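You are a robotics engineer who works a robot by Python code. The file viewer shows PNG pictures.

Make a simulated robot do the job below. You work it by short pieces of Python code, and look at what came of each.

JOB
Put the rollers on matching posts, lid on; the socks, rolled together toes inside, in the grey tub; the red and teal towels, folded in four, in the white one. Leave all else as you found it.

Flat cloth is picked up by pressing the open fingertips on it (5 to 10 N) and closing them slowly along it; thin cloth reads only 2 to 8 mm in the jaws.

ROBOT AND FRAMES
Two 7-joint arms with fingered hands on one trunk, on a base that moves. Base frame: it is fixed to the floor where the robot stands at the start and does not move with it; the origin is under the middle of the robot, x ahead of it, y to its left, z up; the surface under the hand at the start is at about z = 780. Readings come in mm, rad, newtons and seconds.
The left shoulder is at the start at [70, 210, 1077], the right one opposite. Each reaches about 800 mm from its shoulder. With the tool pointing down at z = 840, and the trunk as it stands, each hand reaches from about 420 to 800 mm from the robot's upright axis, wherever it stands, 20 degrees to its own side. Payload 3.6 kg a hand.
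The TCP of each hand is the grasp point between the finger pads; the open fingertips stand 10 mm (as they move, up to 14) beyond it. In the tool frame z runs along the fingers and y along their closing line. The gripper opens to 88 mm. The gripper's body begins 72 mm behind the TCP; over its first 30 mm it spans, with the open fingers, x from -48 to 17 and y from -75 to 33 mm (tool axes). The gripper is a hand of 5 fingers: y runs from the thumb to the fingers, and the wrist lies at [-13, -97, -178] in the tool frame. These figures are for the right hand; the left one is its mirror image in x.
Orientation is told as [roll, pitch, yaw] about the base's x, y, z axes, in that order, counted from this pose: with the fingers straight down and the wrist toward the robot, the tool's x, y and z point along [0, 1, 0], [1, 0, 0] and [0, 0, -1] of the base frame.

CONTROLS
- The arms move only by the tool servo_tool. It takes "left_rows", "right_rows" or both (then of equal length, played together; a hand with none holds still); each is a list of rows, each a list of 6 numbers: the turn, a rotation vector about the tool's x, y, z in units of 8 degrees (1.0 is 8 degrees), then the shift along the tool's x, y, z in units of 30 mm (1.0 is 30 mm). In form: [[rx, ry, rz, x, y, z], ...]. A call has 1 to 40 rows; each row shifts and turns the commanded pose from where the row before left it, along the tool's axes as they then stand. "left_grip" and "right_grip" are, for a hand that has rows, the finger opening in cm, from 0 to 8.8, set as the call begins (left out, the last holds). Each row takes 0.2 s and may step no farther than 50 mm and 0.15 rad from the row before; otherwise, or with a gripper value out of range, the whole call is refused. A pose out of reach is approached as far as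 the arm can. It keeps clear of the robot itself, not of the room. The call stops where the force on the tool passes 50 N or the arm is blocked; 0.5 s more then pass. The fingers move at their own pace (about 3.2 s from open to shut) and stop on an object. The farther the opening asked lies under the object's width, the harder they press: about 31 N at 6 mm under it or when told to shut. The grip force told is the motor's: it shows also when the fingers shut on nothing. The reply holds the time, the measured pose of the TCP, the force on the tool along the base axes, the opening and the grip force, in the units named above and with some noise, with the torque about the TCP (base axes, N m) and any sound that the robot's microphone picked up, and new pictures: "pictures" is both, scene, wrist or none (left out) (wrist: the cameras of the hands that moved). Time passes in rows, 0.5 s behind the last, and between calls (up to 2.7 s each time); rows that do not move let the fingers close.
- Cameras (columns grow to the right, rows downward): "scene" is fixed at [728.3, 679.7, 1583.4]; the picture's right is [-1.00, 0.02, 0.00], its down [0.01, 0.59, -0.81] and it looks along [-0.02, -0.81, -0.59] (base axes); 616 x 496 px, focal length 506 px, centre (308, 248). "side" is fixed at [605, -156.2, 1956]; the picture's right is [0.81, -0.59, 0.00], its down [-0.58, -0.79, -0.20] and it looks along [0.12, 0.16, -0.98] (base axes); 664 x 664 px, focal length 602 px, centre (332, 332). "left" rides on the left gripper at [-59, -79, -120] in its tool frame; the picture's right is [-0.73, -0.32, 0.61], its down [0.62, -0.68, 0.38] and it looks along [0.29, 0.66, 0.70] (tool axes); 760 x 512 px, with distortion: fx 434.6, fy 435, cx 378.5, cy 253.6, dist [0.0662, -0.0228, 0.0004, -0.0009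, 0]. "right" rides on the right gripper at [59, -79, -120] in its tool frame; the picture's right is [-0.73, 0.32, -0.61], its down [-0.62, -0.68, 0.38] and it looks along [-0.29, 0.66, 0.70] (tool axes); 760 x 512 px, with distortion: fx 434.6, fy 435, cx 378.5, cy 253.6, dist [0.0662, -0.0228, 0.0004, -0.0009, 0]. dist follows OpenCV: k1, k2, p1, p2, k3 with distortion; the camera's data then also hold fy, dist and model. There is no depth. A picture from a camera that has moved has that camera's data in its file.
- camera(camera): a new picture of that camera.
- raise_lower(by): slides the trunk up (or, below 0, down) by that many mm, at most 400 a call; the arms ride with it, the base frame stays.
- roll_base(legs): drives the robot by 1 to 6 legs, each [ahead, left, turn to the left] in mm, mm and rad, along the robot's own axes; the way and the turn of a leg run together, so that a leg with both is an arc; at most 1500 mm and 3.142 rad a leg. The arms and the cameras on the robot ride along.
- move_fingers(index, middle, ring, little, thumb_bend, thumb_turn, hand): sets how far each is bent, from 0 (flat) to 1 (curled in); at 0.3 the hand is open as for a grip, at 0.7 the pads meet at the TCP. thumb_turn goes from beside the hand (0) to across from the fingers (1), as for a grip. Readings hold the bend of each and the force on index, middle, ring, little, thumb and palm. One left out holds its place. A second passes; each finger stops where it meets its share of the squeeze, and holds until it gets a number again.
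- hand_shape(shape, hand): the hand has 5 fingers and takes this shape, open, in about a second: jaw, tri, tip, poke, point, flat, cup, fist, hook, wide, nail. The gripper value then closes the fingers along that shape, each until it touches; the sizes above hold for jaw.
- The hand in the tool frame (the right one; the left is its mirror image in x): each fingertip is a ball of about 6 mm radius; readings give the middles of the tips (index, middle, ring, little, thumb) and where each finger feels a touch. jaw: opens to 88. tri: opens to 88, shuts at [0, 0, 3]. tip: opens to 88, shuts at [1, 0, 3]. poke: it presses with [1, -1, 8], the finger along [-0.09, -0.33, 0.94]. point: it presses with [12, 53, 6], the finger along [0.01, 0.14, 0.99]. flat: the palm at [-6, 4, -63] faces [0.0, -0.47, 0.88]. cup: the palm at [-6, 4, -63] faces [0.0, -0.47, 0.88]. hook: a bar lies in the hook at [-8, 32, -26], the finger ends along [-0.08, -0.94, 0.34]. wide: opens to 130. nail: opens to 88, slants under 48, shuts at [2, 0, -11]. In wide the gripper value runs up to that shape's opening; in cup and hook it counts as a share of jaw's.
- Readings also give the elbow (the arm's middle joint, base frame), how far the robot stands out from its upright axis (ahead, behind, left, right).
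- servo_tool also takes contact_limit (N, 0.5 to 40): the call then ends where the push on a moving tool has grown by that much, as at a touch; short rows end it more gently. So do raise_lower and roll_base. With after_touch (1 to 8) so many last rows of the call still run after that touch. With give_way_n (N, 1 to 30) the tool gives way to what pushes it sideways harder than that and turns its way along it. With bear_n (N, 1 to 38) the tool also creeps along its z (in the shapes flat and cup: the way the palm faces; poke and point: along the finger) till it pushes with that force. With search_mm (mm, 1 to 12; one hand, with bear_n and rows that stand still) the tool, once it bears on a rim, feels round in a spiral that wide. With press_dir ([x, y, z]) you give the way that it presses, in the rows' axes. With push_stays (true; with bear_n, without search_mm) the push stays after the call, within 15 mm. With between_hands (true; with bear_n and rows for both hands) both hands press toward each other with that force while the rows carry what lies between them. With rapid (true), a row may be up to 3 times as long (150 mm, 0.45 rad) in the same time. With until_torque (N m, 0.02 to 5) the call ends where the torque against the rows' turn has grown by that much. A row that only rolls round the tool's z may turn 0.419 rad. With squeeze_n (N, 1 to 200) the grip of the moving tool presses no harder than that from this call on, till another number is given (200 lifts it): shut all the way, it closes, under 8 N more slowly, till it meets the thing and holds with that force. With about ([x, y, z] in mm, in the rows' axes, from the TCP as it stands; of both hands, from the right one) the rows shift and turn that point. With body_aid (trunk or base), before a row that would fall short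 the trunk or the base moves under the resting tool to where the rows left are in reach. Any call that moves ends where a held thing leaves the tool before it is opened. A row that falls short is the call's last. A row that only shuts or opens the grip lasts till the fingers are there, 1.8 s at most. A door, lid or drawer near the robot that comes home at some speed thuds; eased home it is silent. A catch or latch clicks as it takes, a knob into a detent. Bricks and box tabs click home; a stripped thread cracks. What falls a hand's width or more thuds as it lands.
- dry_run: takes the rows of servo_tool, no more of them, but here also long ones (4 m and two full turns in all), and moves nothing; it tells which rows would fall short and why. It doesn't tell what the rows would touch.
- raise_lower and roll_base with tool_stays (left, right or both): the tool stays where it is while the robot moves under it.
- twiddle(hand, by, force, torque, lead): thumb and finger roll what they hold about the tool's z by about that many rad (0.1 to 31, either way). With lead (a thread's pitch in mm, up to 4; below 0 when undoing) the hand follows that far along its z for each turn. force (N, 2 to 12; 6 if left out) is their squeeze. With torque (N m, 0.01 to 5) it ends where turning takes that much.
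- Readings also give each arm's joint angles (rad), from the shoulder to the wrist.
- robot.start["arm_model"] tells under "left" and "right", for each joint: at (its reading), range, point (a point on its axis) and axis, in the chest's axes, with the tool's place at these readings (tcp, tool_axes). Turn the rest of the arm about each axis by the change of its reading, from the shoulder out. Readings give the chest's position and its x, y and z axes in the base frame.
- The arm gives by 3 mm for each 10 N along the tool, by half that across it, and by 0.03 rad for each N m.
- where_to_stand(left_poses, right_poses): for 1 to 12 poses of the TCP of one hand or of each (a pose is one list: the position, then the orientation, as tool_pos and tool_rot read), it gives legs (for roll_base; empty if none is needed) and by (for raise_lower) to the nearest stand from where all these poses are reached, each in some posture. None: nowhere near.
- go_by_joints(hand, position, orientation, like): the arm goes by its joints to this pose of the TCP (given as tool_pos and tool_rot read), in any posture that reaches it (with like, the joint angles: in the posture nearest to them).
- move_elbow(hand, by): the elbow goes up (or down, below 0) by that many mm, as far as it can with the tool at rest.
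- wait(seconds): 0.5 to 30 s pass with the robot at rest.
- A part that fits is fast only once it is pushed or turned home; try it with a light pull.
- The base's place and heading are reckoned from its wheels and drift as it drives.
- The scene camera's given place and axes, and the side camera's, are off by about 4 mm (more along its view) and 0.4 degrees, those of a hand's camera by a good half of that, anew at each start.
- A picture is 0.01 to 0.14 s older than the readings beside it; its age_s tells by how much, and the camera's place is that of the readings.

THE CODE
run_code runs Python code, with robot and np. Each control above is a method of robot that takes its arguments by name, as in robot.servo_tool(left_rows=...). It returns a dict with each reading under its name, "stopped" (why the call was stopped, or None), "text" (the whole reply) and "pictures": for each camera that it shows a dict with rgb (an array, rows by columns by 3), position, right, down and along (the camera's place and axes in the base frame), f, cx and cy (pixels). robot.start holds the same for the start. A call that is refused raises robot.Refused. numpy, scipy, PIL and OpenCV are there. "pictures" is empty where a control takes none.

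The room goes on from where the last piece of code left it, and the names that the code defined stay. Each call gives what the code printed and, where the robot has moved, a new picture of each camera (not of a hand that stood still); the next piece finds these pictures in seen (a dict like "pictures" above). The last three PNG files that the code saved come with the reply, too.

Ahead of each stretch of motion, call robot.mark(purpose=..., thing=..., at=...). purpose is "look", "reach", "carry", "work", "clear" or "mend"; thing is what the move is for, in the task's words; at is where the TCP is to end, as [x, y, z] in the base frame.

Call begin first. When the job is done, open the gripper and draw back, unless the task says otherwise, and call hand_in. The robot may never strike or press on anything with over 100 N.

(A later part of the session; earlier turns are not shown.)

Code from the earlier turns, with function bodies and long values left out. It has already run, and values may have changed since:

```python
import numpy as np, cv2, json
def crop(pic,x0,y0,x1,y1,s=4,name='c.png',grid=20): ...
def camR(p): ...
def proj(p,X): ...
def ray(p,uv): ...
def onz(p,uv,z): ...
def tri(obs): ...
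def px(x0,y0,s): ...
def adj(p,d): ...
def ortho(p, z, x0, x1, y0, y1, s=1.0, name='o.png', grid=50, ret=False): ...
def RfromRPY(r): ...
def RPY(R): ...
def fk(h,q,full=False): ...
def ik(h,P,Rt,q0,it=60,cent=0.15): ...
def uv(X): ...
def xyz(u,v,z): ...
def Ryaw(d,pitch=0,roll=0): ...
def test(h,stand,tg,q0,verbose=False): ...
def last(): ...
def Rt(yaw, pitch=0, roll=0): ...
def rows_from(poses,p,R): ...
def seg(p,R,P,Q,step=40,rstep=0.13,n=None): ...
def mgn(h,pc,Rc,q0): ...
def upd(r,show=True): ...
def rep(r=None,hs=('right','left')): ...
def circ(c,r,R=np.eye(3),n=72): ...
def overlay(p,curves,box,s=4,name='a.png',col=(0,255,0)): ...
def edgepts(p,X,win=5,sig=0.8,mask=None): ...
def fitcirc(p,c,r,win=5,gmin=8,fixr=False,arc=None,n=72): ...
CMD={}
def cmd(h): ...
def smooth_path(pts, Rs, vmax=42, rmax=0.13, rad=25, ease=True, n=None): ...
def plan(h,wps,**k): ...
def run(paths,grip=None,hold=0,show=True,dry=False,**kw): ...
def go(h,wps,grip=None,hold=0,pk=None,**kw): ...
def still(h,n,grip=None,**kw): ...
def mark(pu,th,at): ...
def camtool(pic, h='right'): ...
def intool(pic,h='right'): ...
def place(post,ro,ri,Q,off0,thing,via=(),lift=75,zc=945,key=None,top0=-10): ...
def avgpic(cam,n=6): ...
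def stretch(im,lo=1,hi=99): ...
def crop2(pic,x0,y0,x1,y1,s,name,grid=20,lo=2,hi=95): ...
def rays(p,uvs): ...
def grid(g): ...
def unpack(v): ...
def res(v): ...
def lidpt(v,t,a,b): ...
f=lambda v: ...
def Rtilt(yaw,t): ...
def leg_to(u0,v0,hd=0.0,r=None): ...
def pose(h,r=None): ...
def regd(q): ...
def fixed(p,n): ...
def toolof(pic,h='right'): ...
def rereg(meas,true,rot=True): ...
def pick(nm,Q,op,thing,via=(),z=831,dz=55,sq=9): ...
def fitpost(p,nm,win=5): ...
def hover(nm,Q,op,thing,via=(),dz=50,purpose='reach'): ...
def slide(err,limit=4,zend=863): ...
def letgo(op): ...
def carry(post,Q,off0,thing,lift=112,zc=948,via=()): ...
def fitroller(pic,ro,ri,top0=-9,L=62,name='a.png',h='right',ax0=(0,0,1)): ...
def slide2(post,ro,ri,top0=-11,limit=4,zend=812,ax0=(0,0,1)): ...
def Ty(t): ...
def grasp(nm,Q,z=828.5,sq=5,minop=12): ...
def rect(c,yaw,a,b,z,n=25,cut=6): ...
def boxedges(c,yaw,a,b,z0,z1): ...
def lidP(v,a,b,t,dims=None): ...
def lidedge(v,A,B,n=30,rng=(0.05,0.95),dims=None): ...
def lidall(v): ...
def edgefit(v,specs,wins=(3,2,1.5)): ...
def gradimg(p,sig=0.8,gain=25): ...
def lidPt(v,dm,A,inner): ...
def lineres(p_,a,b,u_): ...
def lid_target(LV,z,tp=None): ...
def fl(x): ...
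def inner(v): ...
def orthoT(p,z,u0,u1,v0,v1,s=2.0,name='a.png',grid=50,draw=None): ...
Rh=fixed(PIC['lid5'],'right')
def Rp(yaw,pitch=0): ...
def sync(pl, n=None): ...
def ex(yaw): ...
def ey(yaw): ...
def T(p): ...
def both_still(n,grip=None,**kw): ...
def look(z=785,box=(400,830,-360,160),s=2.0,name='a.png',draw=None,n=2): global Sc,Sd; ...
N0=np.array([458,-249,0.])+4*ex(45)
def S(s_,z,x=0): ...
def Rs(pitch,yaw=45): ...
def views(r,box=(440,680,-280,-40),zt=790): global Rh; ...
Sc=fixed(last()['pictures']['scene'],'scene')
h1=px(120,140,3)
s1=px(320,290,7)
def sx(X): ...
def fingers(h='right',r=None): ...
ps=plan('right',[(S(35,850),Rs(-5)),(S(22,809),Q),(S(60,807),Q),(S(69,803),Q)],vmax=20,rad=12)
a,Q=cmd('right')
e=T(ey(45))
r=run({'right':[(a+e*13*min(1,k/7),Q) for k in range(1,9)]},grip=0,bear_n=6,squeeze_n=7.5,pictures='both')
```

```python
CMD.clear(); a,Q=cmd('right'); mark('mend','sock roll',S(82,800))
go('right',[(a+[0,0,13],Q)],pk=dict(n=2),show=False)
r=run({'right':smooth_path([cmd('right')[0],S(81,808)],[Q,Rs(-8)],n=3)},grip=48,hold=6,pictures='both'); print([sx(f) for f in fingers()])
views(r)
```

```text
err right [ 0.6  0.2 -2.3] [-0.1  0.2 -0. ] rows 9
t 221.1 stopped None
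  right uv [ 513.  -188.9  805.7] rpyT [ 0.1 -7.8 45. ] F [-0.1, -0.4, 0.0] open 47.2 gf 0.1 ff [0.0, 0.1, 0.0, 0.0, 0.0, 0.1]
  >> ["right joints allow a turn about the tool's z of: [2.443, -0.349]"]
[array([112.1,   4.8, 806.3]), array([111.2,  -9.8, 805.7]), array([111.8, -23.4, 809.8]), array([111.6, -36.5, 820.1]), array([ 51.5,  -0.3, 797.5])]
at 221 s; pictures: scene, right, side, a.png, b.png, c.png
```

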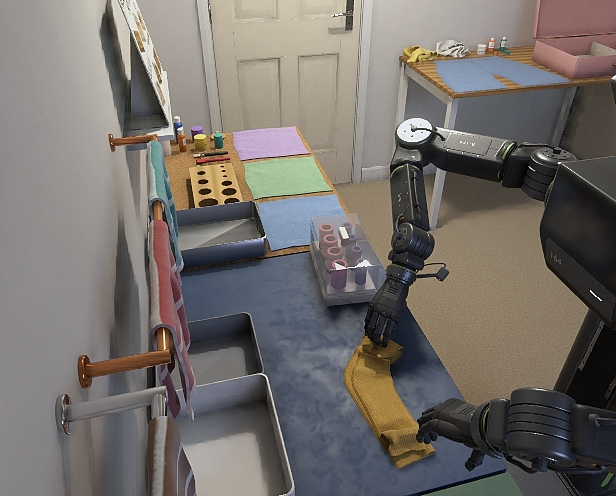

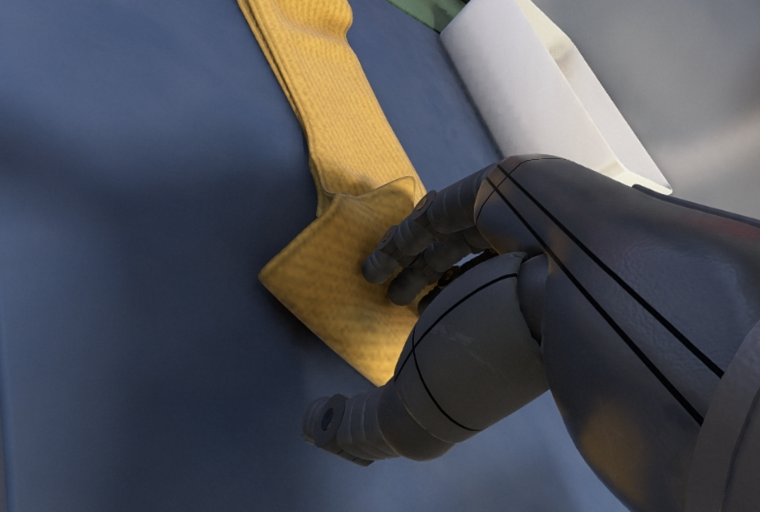

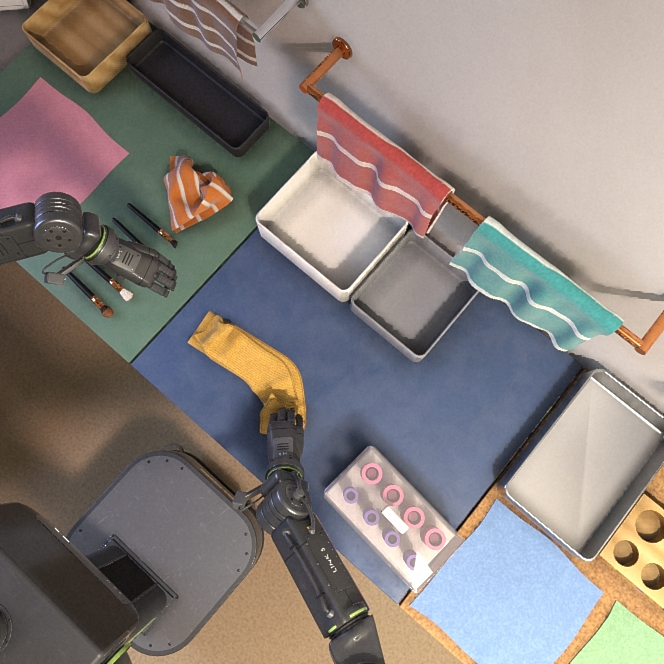

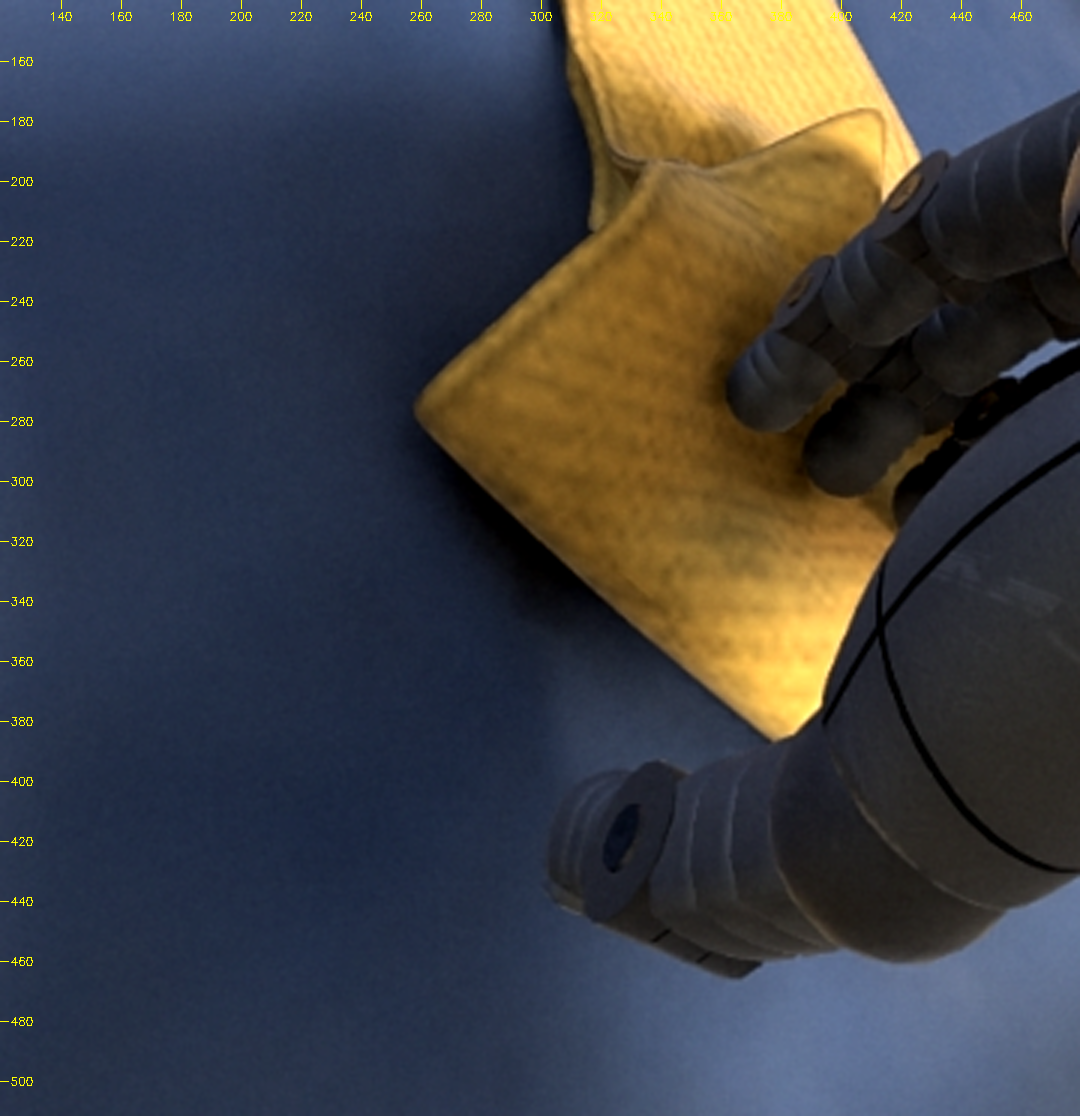

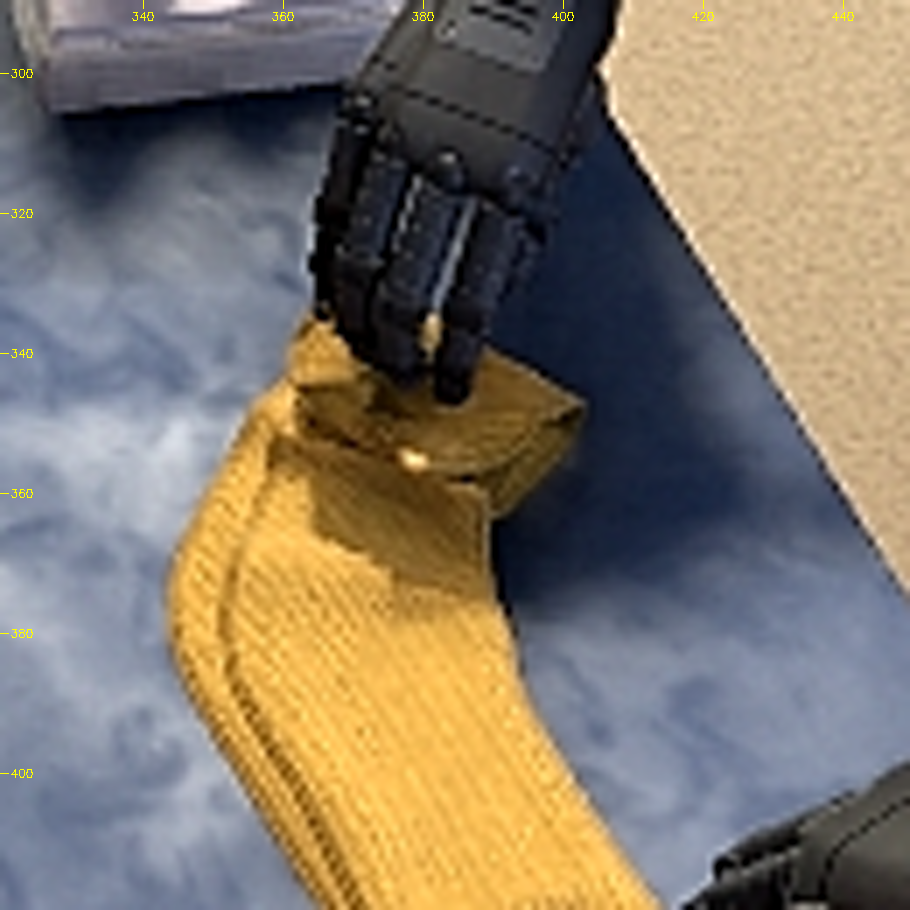

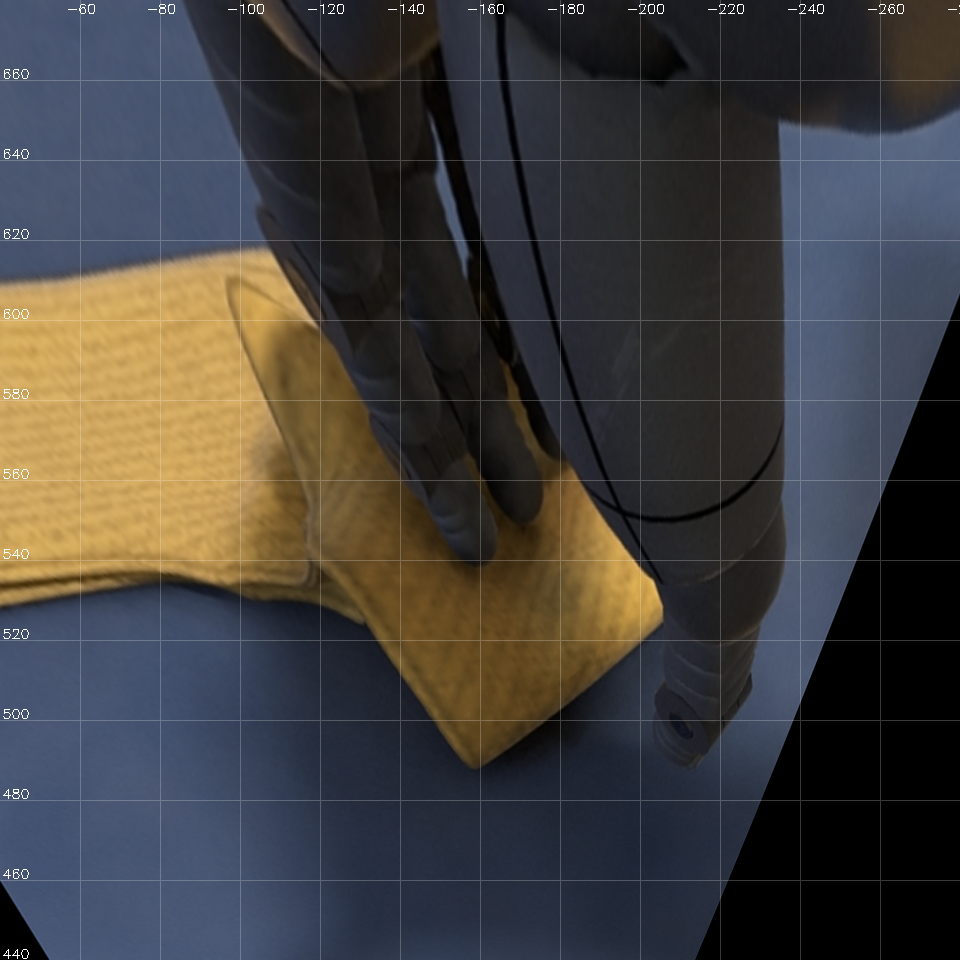

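```python
Sc=fixed(last()['pictures']['scene'],'scene')
for nm,a_,b_ in (('earL',(880,112),(413,458)),('loopL',(415,410),(585,403)),('shoulder',(655,165),(478,470)),('ridge',(625,163),(487,492))):
    X_,e_=tri([(Rh,h1(*a_)),(Sc,s1(*b_))]); print(nm,sx(X_),e_)
for z in (786,790,794): print(z,sx(onz(Rh,h1(415,410),z)),sx(onz(Rh,h1(600,585),z)),sx(onz(Rh,h1(775,742),z)))
L_=robot.camera(camera='left')['pictures']['left']; crop2(L_,380,0,640,340,3,'a.png',20,1,99)
```

```text
earL [157.8  10.2 821.2] [array([1.9, 1. ]), array([0.4, 0.3])]
loopL [ 85.5  37.5 790.6] [array([4.3, 2.2]), array([0.7, 0.4])]
shoulder [137.1  27.1 802.6] [array([10.6,  5.9]), array([2.2, 1.3])]
ridge [139.   30.6 797.7] [array([9. , 5.1]), array([2. , 1.1])]
786 [ 88.8  38.5 786. ] [ 84.2   7.7 786. ] [ 80.9 -23.3 786. ]
790 [ 85.6  39.1 790. ] [ 81.2   9.2 790. ] [ 77.9 -20.7 790. ]
794 [ 82.4  39.7 794. ] [ 78.1  10.8 794. ] [ 75.  -18.2 794. ]
at 221 s; pictures: a.png
```

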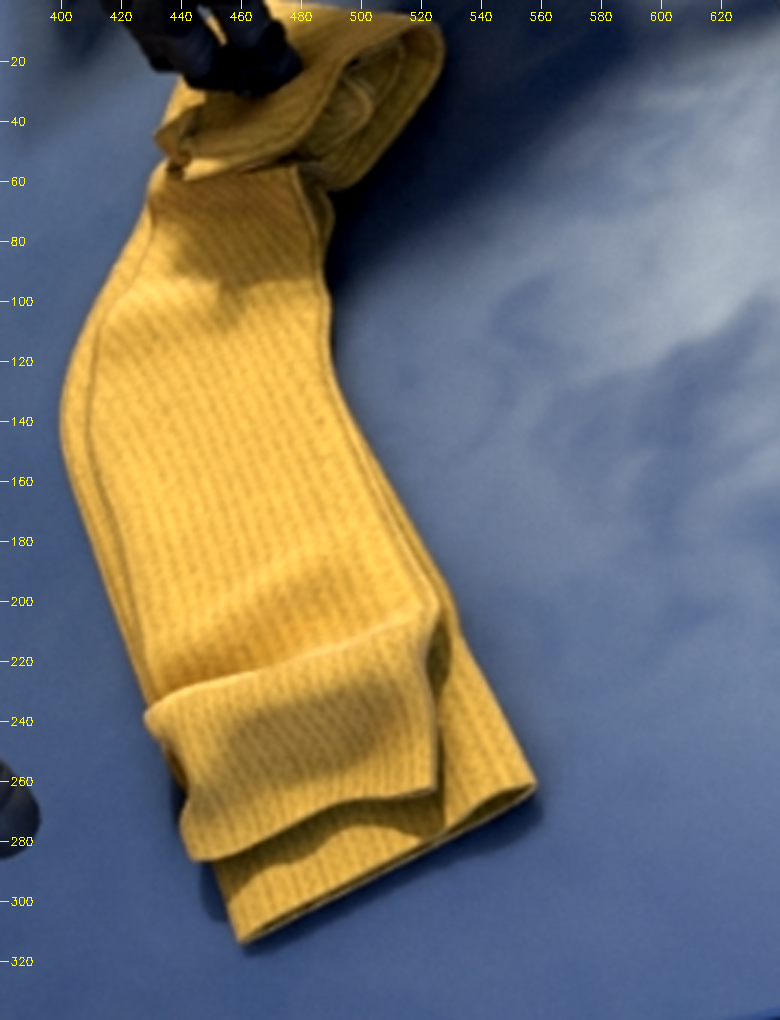

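```python
def by_tip(tip,P,Q): return (P-Q@np.array(tip,float),Q)
mark('work','roll the socks',S(110,812))
CMD.clear(); Q=Rs(-12); op=42; hy=op/2+6
A=by_tip([0,-hy,2],S(68,792),Q); B=by_tip([0,-hy,2],S(68,784),Q)
run({'right':[A,A]},grip=op,show=False)
r=run({'right':[by_tip([0,-hy,2],S(68,z),Q) for z in (789,787,785.5)]},contact_limit=3.5); print([sx(f) for f in fingers()])
```

```text
err right [0.4 0.3 2.9] [-0.1  0.   0.1] rows 3
t 223.8 stopped stopped in row 3 (right hand): the force on the tool changed by as much as was asked; the commanded pose now lies on the row's line, as far along as the tool got
  right uv [ 522.1 -179.5  796. ] rpyT [  0.  -11.9  45.1] F [-0.6, -0.5, 1.0] open 41.6 gf 0.0 ff [0.1, 0.1, 0.1, 0.1, 0.0, 0.1]
  >> ["right joints allow a turn about the tool's z of: [0.873, -0.524]", "stopped in row 3 (right hand): the force on the tool changed by as much as was asked; the commanded pose now lies on the row's line, as far along as the tool got"]
[array([122.6,   5.3, 798.8]), array([122. ,  -8.7, 797.6]), array([120. , -23.3, 802.1]), array([120.6, -36.3, 812.2]), array([ 67.6,  -0.5, 786.3])]
at 224 s; pictures: scene, right, side
```

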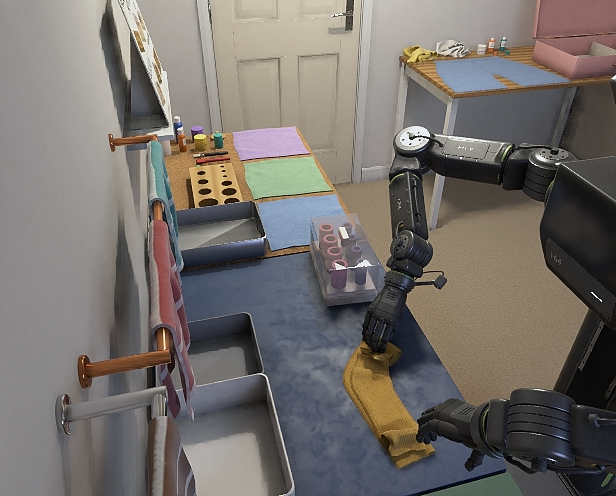

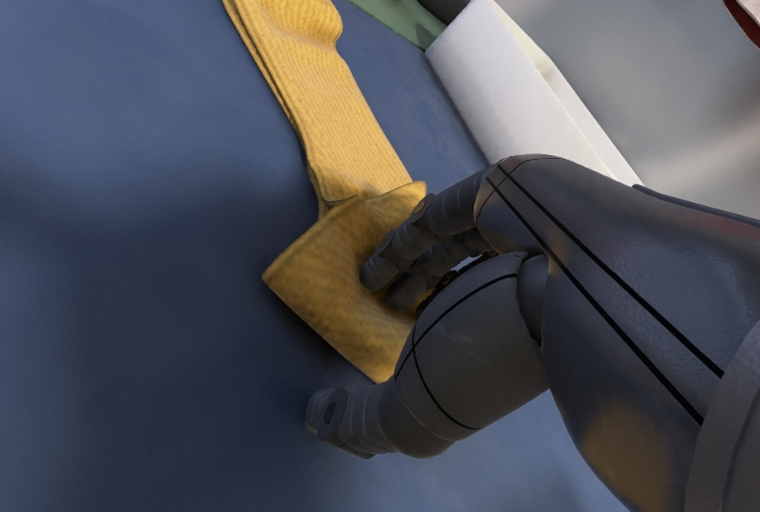

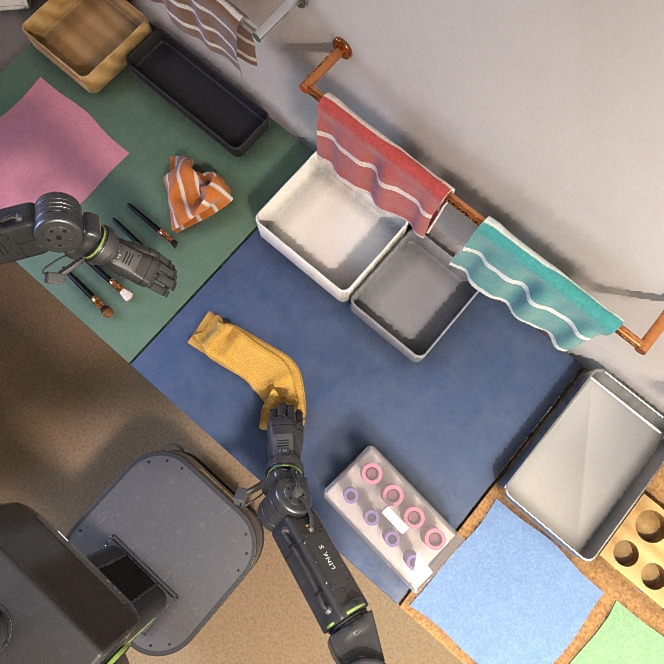

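```python
Rh=fixed(seen['right'],'right'); Sc=fixed(seen['scene'],'scene')
for z in (786,790,794): print(z,sx(onz(Rh,(262,276),z)),sx(onz(Rh,(318,333),z)),sx(onz(Rh,(376,383),z)))
crop2(seen['right'],200,160,480,470,3,'a.png',20,1,99)
L_=robot.camera(camera='left')['pictures']['left']; crop2(L_,400,0,560,120,6,'b.png',20,1,99)
crop2(seen['scene'],320,290,450,420,7,'c.png',20,1,99)
```

```text
786 [ 95.9  38.9 786. ] [ 90.4  12.3 786. ] [ 88.  -15.7 786. ]
790 [ 92.1  39.6 790. ] [ 86.9  14.  790. ] [ 84.5 -13.  790. ]
794 [ 88.4  40.2 794. ] [ 83.3  15.6 794. ] [ 81.1 -10.3 794. ]
at 224 s; pictures: a.png, b.png, c.png
```

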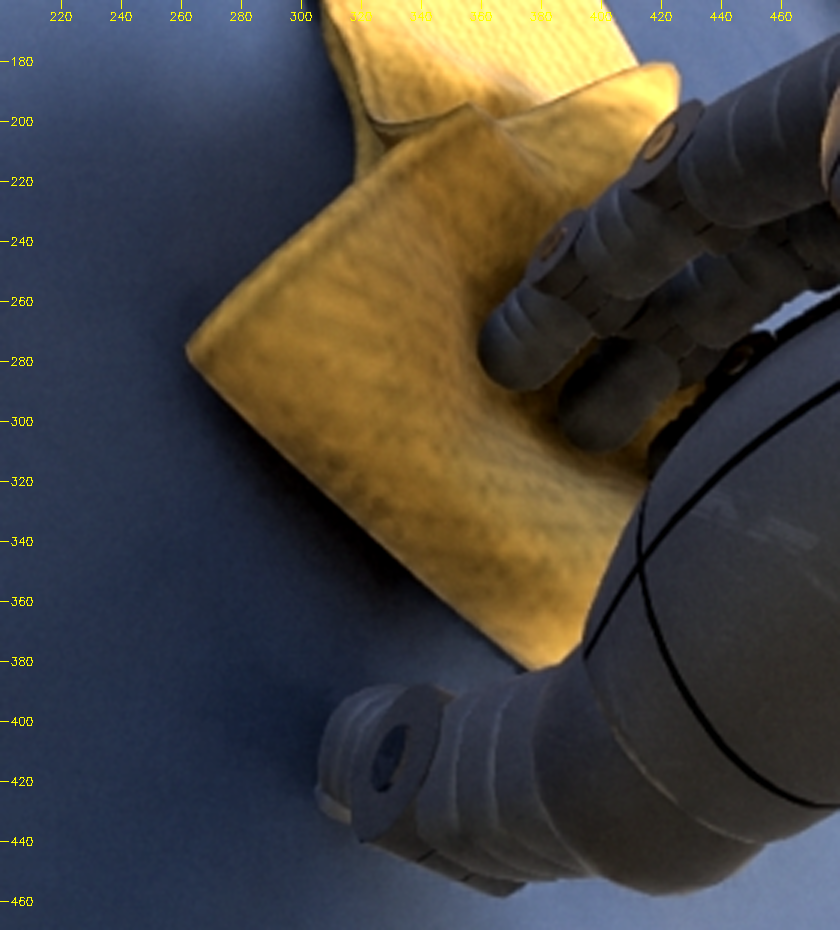

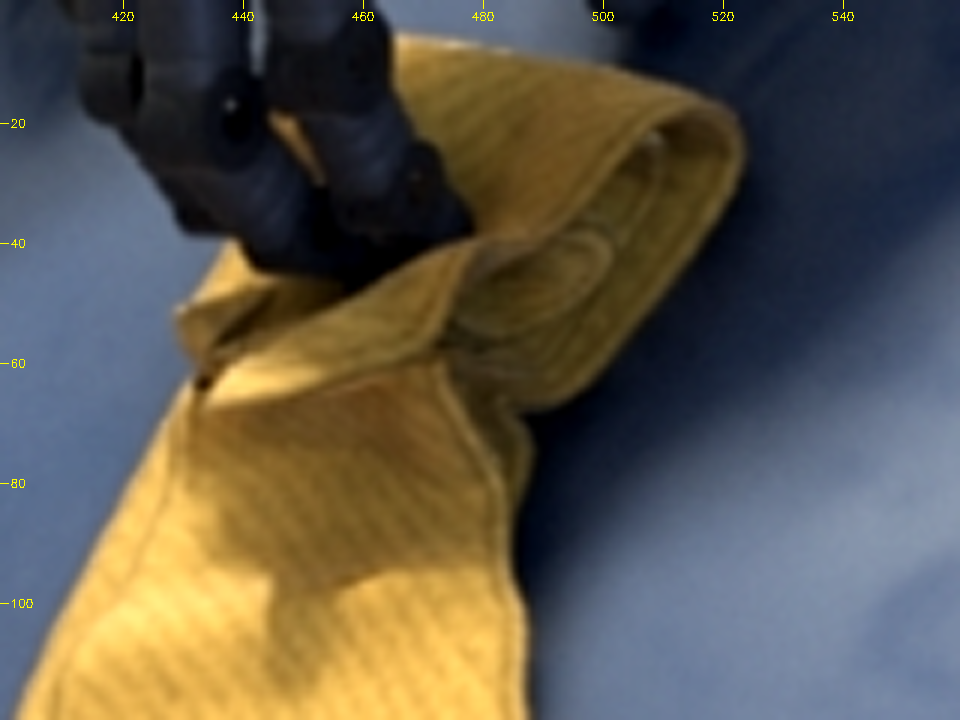

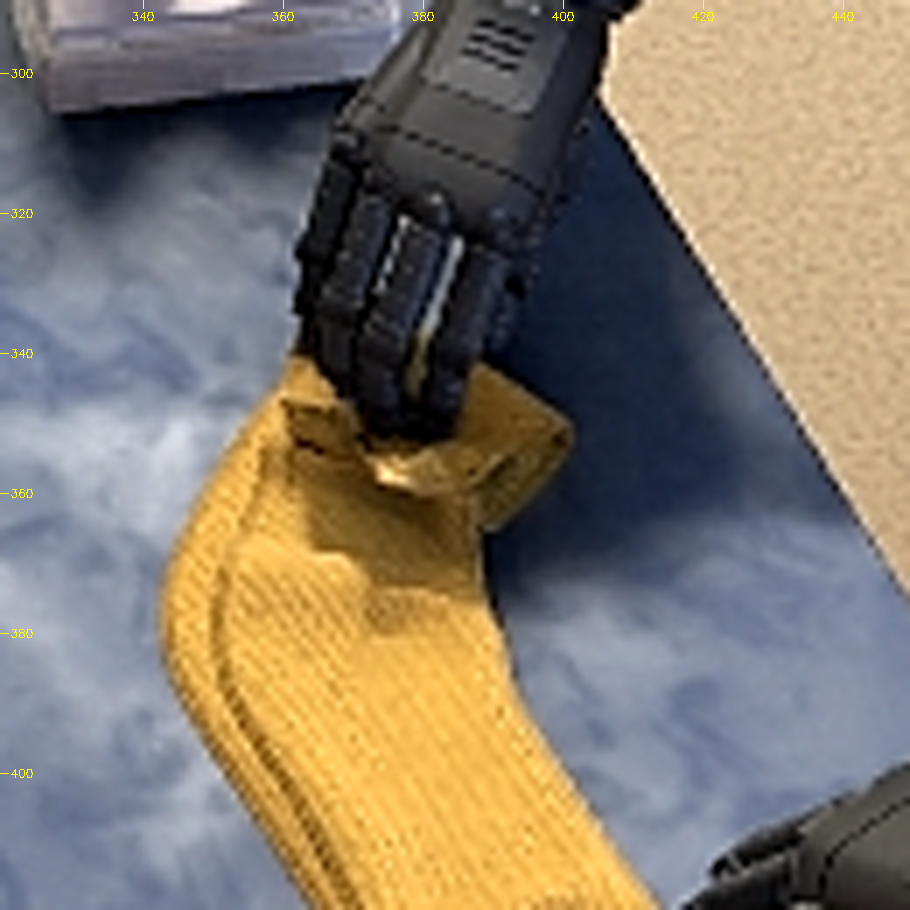

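```python
CMD.clear(); FP=S(122,797.5)
def fp(op,pit,P=None): return by_tip([0,op/2+6,3.2],FP if P is None else P,Rs(pit))
ps=[fp(42-15*k/4,-12-5*k/4) for k in range(1,5)]+[fp(27,-17)]
r=run({'right':ps},grip=27,show=False); print([sx(f) for f in fingers()])
ps=[fp(27,pit,FP+[0,0,-1.5*min(1,(pit+17)/20)]) for pit in np.linspace(-13,32,10)]
r=run({'right':ps},pictures='both'); print([sx(f) for f in fingers()])
def views2(r,hb=(200,160,520,480),lb=(400,0,580,160),sb_=(320,300,450,420)):
    crop2(r['pictures']['right'],*hb,3,'a.png',20,1,99)
    L_=robot.camera(camera='left')['pictures']['left']; crop2(L_,*lb,5,'b.png',20,1,99)
    crop2(r['pictures']['scene'],*sb_,7,'c.png',20,1,99)
views2(r)
```

```text
[array([122.8,   5.3, 798.3]), array([120.5,  -9.1, 797.5]), array([121.6, -22.5, 799.8]), array([119.9, -35.2, 811.9]), array([ 85. ,   0.5, 788.2])]
  err right [-0.5  0.4  0.5] [ 0.1 -0.2 -0.1] rows 10
t 228.1 stopped None
  right uv [ 530.6 -170.   809.5] rpyT [-0.1 31.8 44.8] F [-0.4, 0.5, 0.0] open 26.7 gf 0.1 ff [0.1, 0.0, 0.1, 0.0, 0.1, 0.0]
  >> ["right joints allow a turn about the tool's z of: [1.571, -1.047]"]
[array([122.7,   5.2, 796.4]), array([121. ,  -8.9, 796.7]), array([122.8, -22.4, 799. ]), array([131. , -35.9, 807.1]), array([ 89.8,   0.6, 818.6])]
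at 228 s; pictures: scene, right, side, a.png, b.png, c.png
```

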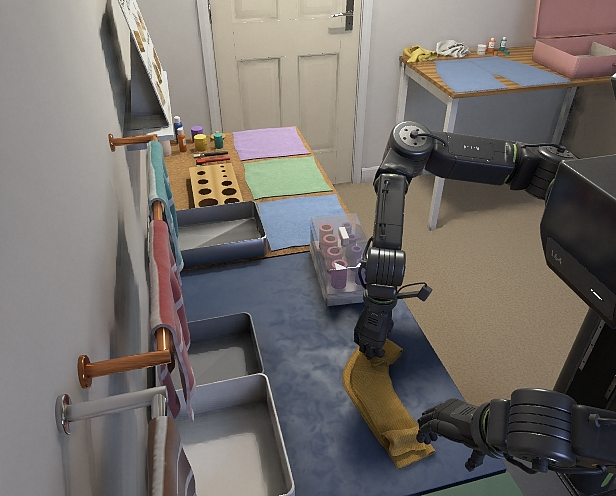

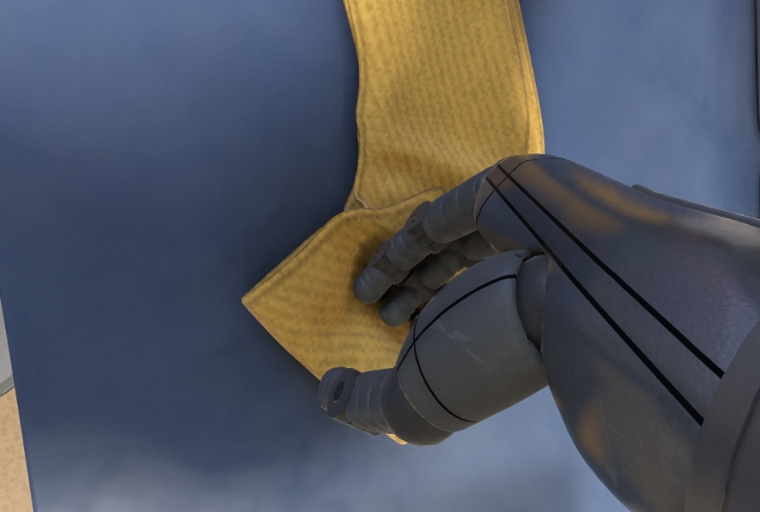

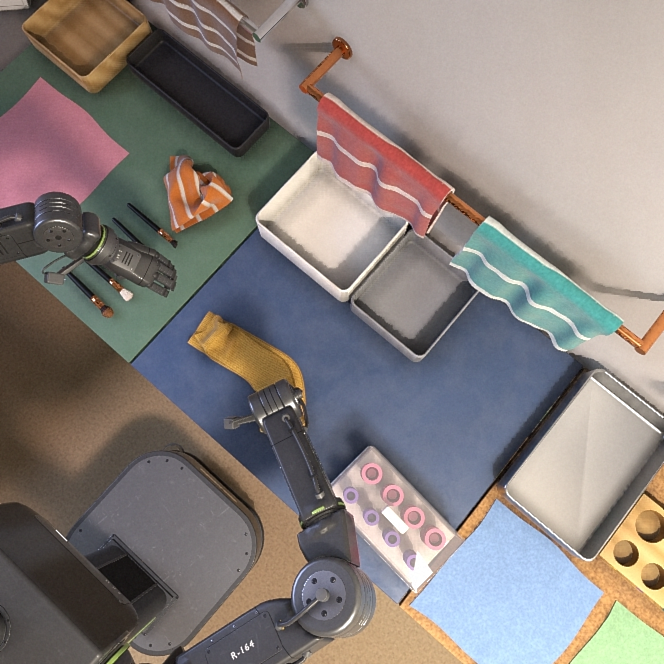

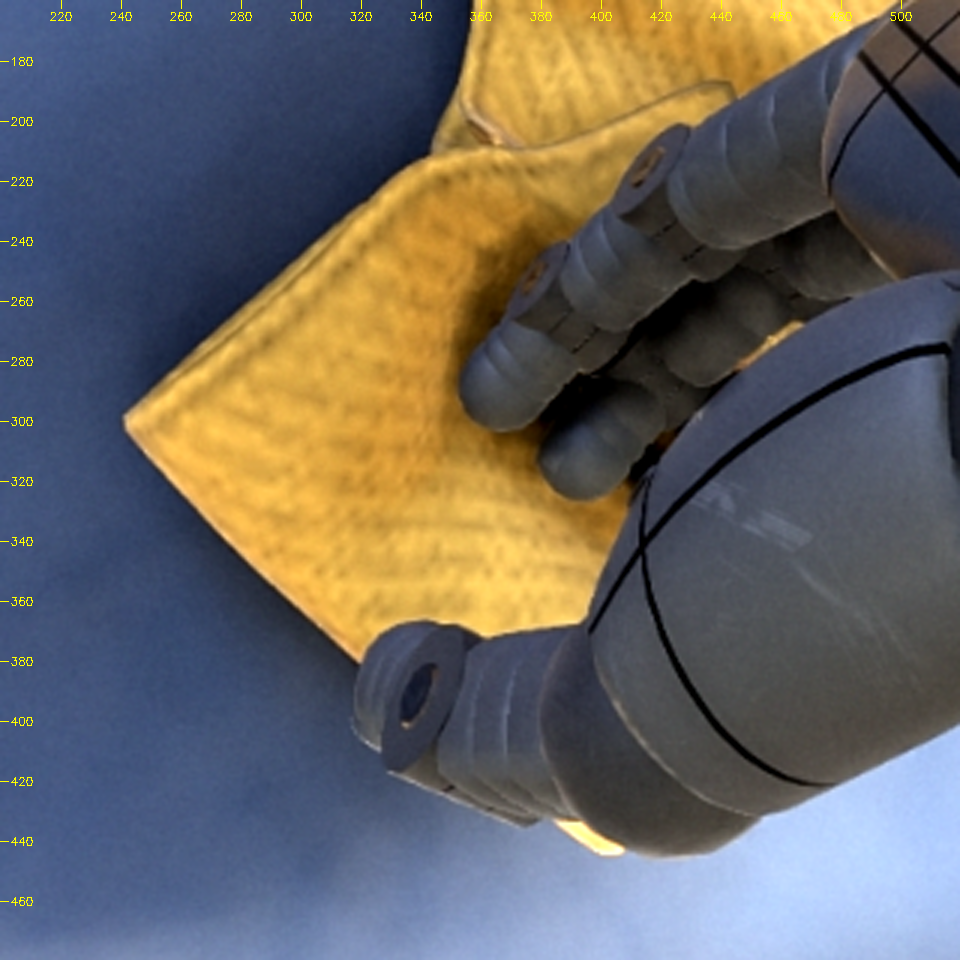

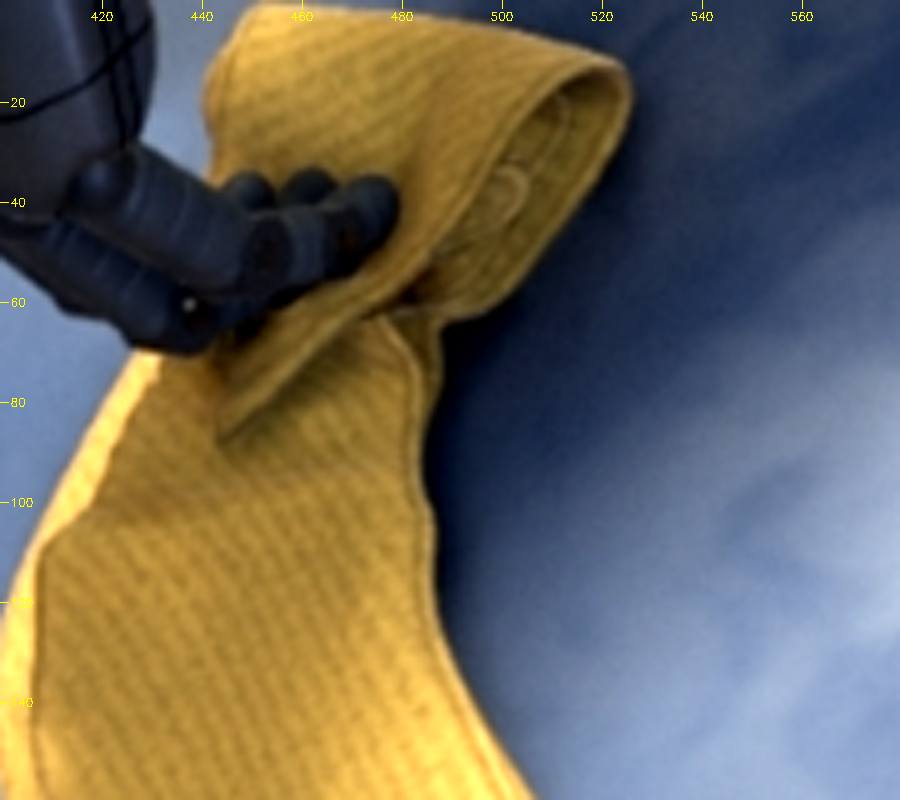

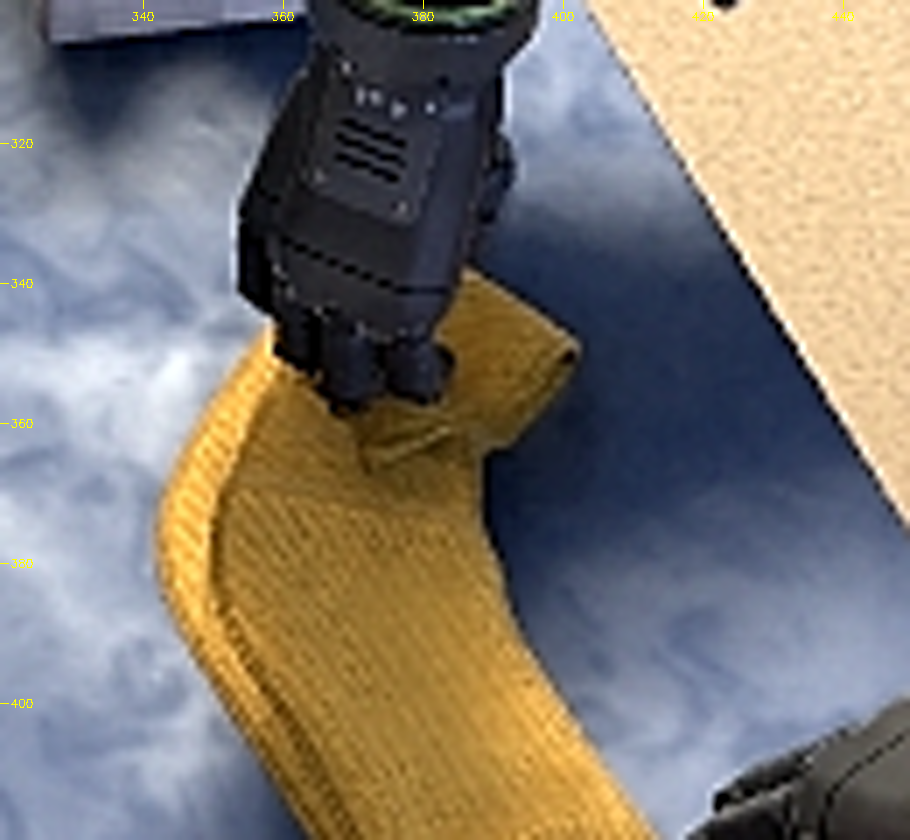

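```python
import inspect
Rr=avgpic('right',3); Ll=avgpic('left',3); Sc=avgpic('scene',4)
crop2(Rr,0,0,760,512,1.5,'a.png',50,1,99)
crop2(Ll,280,0,760,330,2.5,'b.png',50,1,99)
crop2(Sc,200,250,480,450,4,'c.png',20,1,99)
print(rep(last(),['left','right']))
```

```text
t 228.1 stopped None
  left uv [560.2 150.6 930.1] rpyT [  0.4   0.  -70.3] F [-0.7, -0.1, 0.4] open 47.2 gf 0.0 ff [0.1, 0.1, 0.0, 0.1, 0.1, 0.0]
  right uv [ 530.6 -170.   809.5] rpyT [-0.1 31.8 44.8] F [-0.4, 0.5, 0.0] open 26.7 gf 0.1 ff [0.1, 0.0, 0.1, 0.0, 0.1, 0.0]
None
at 228 s; pictures: a.png, b.png, c.png
```

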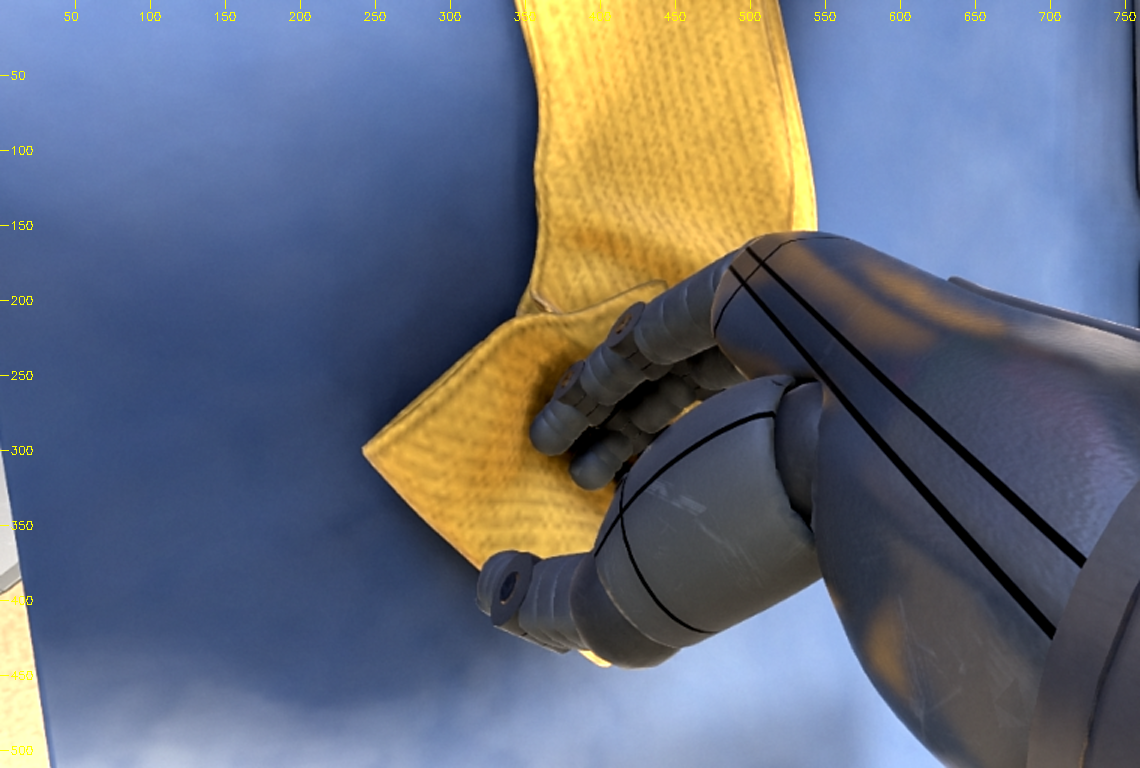

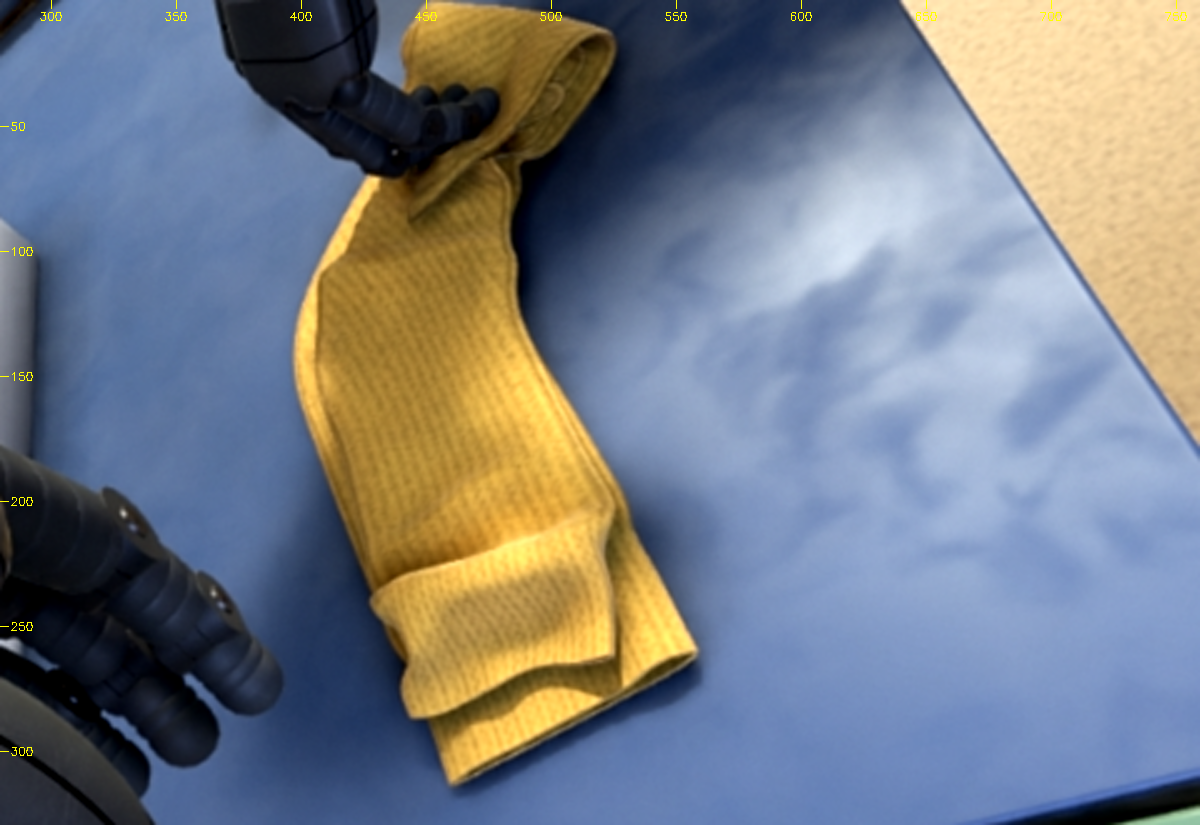

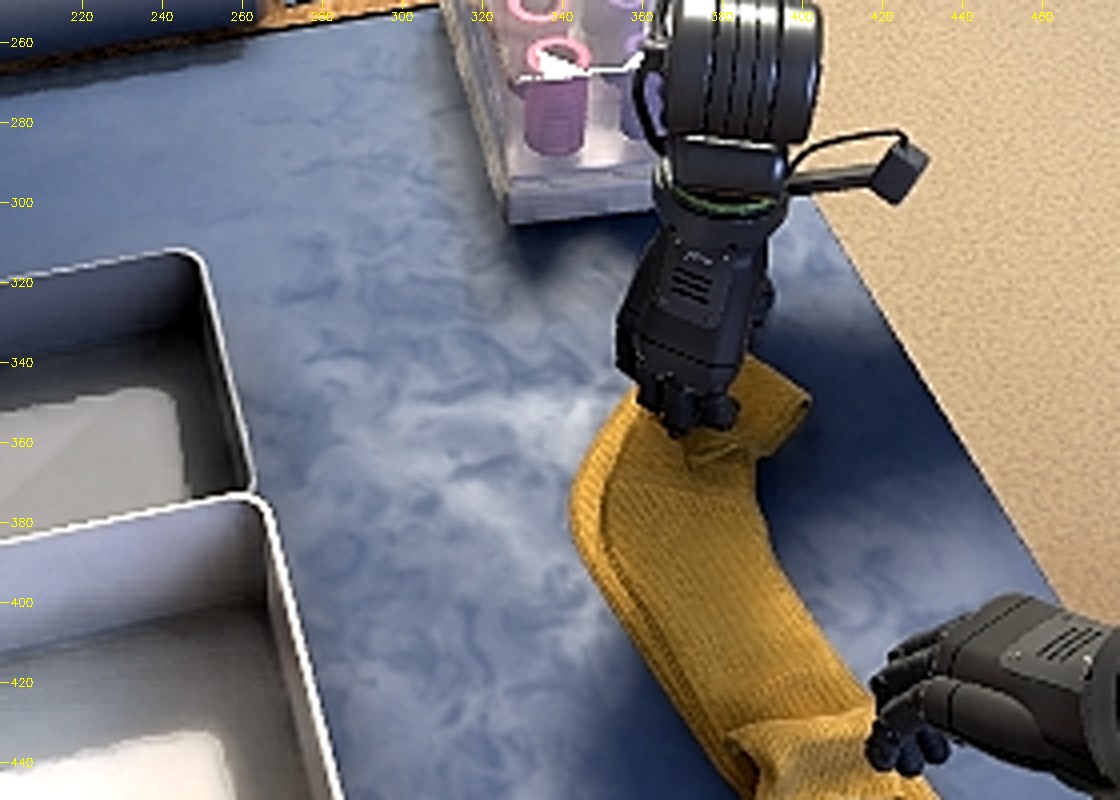

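```python
Ll=avgpic('left',10); Sc=avgpic('scene',12)
im=Ll['rgb'].copy(); 
g=lambda im,ga:(255*(np.clip(im,0,255)/255)**ga)
q=dict(Ll); q['rgb']=g(Ll['rgb'],0.6); crop2(q,430,0,540,100,10,'a.png',20,1,99)
q=dict(Sc); q['rgb']=g(Sc['rgb'],0.6); crop2(q,350,325,415,380,14,'b.png',10,1,99)
_=look(785,(430,700,-290,130),2.2,'c.png',n=4)
Lf=fixed(Ll,'left')
for p_ in [(525,14),(502,38),(497,62),(487,62),(444,86)]:
    print(p_,[sx(onz(Lf,p_,z)) for z in (781,790,800)])
print([sx(f) for f in fingers()])
```

```text
(525, 14) [array([ 83.4,  30.1, 781. ]), array([ 91.8,  39.3, 790. ]), array([101.1,  49.5, 800. ])]
(502, 38) [array([107.3,  20.6, 781. ]), array([114.9,  30.2, 790. ]), array([123.3,  40.7, 800. ])]
(497, 62) [array([131.5,  31. , 781. ]), array([138.3,  40.1, 790. ]), array([145.9,  50.3, 800. ])]
(487, 62) [array([131.9,  19.9, 781. ]), array([138.7,  29.5, 790. ]), array([146.2,  40.1, 800. ])]
(444, 86) [array([159.5, -14.4, 781. ]), array([165.3,  -3.7, 790. ]), array([171.8,   8.2, 800. ])]
[array([122.7,   5.2, 796.4]), array([121. ,  -8.9, 796.7]), array([122.8, -22.4, 799. ]), array([131. , -35.9, 807.1]), array([ 89.8,   0.6, 818.6])]
at 228 s; pictures: a.png, b.png, c.png
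```

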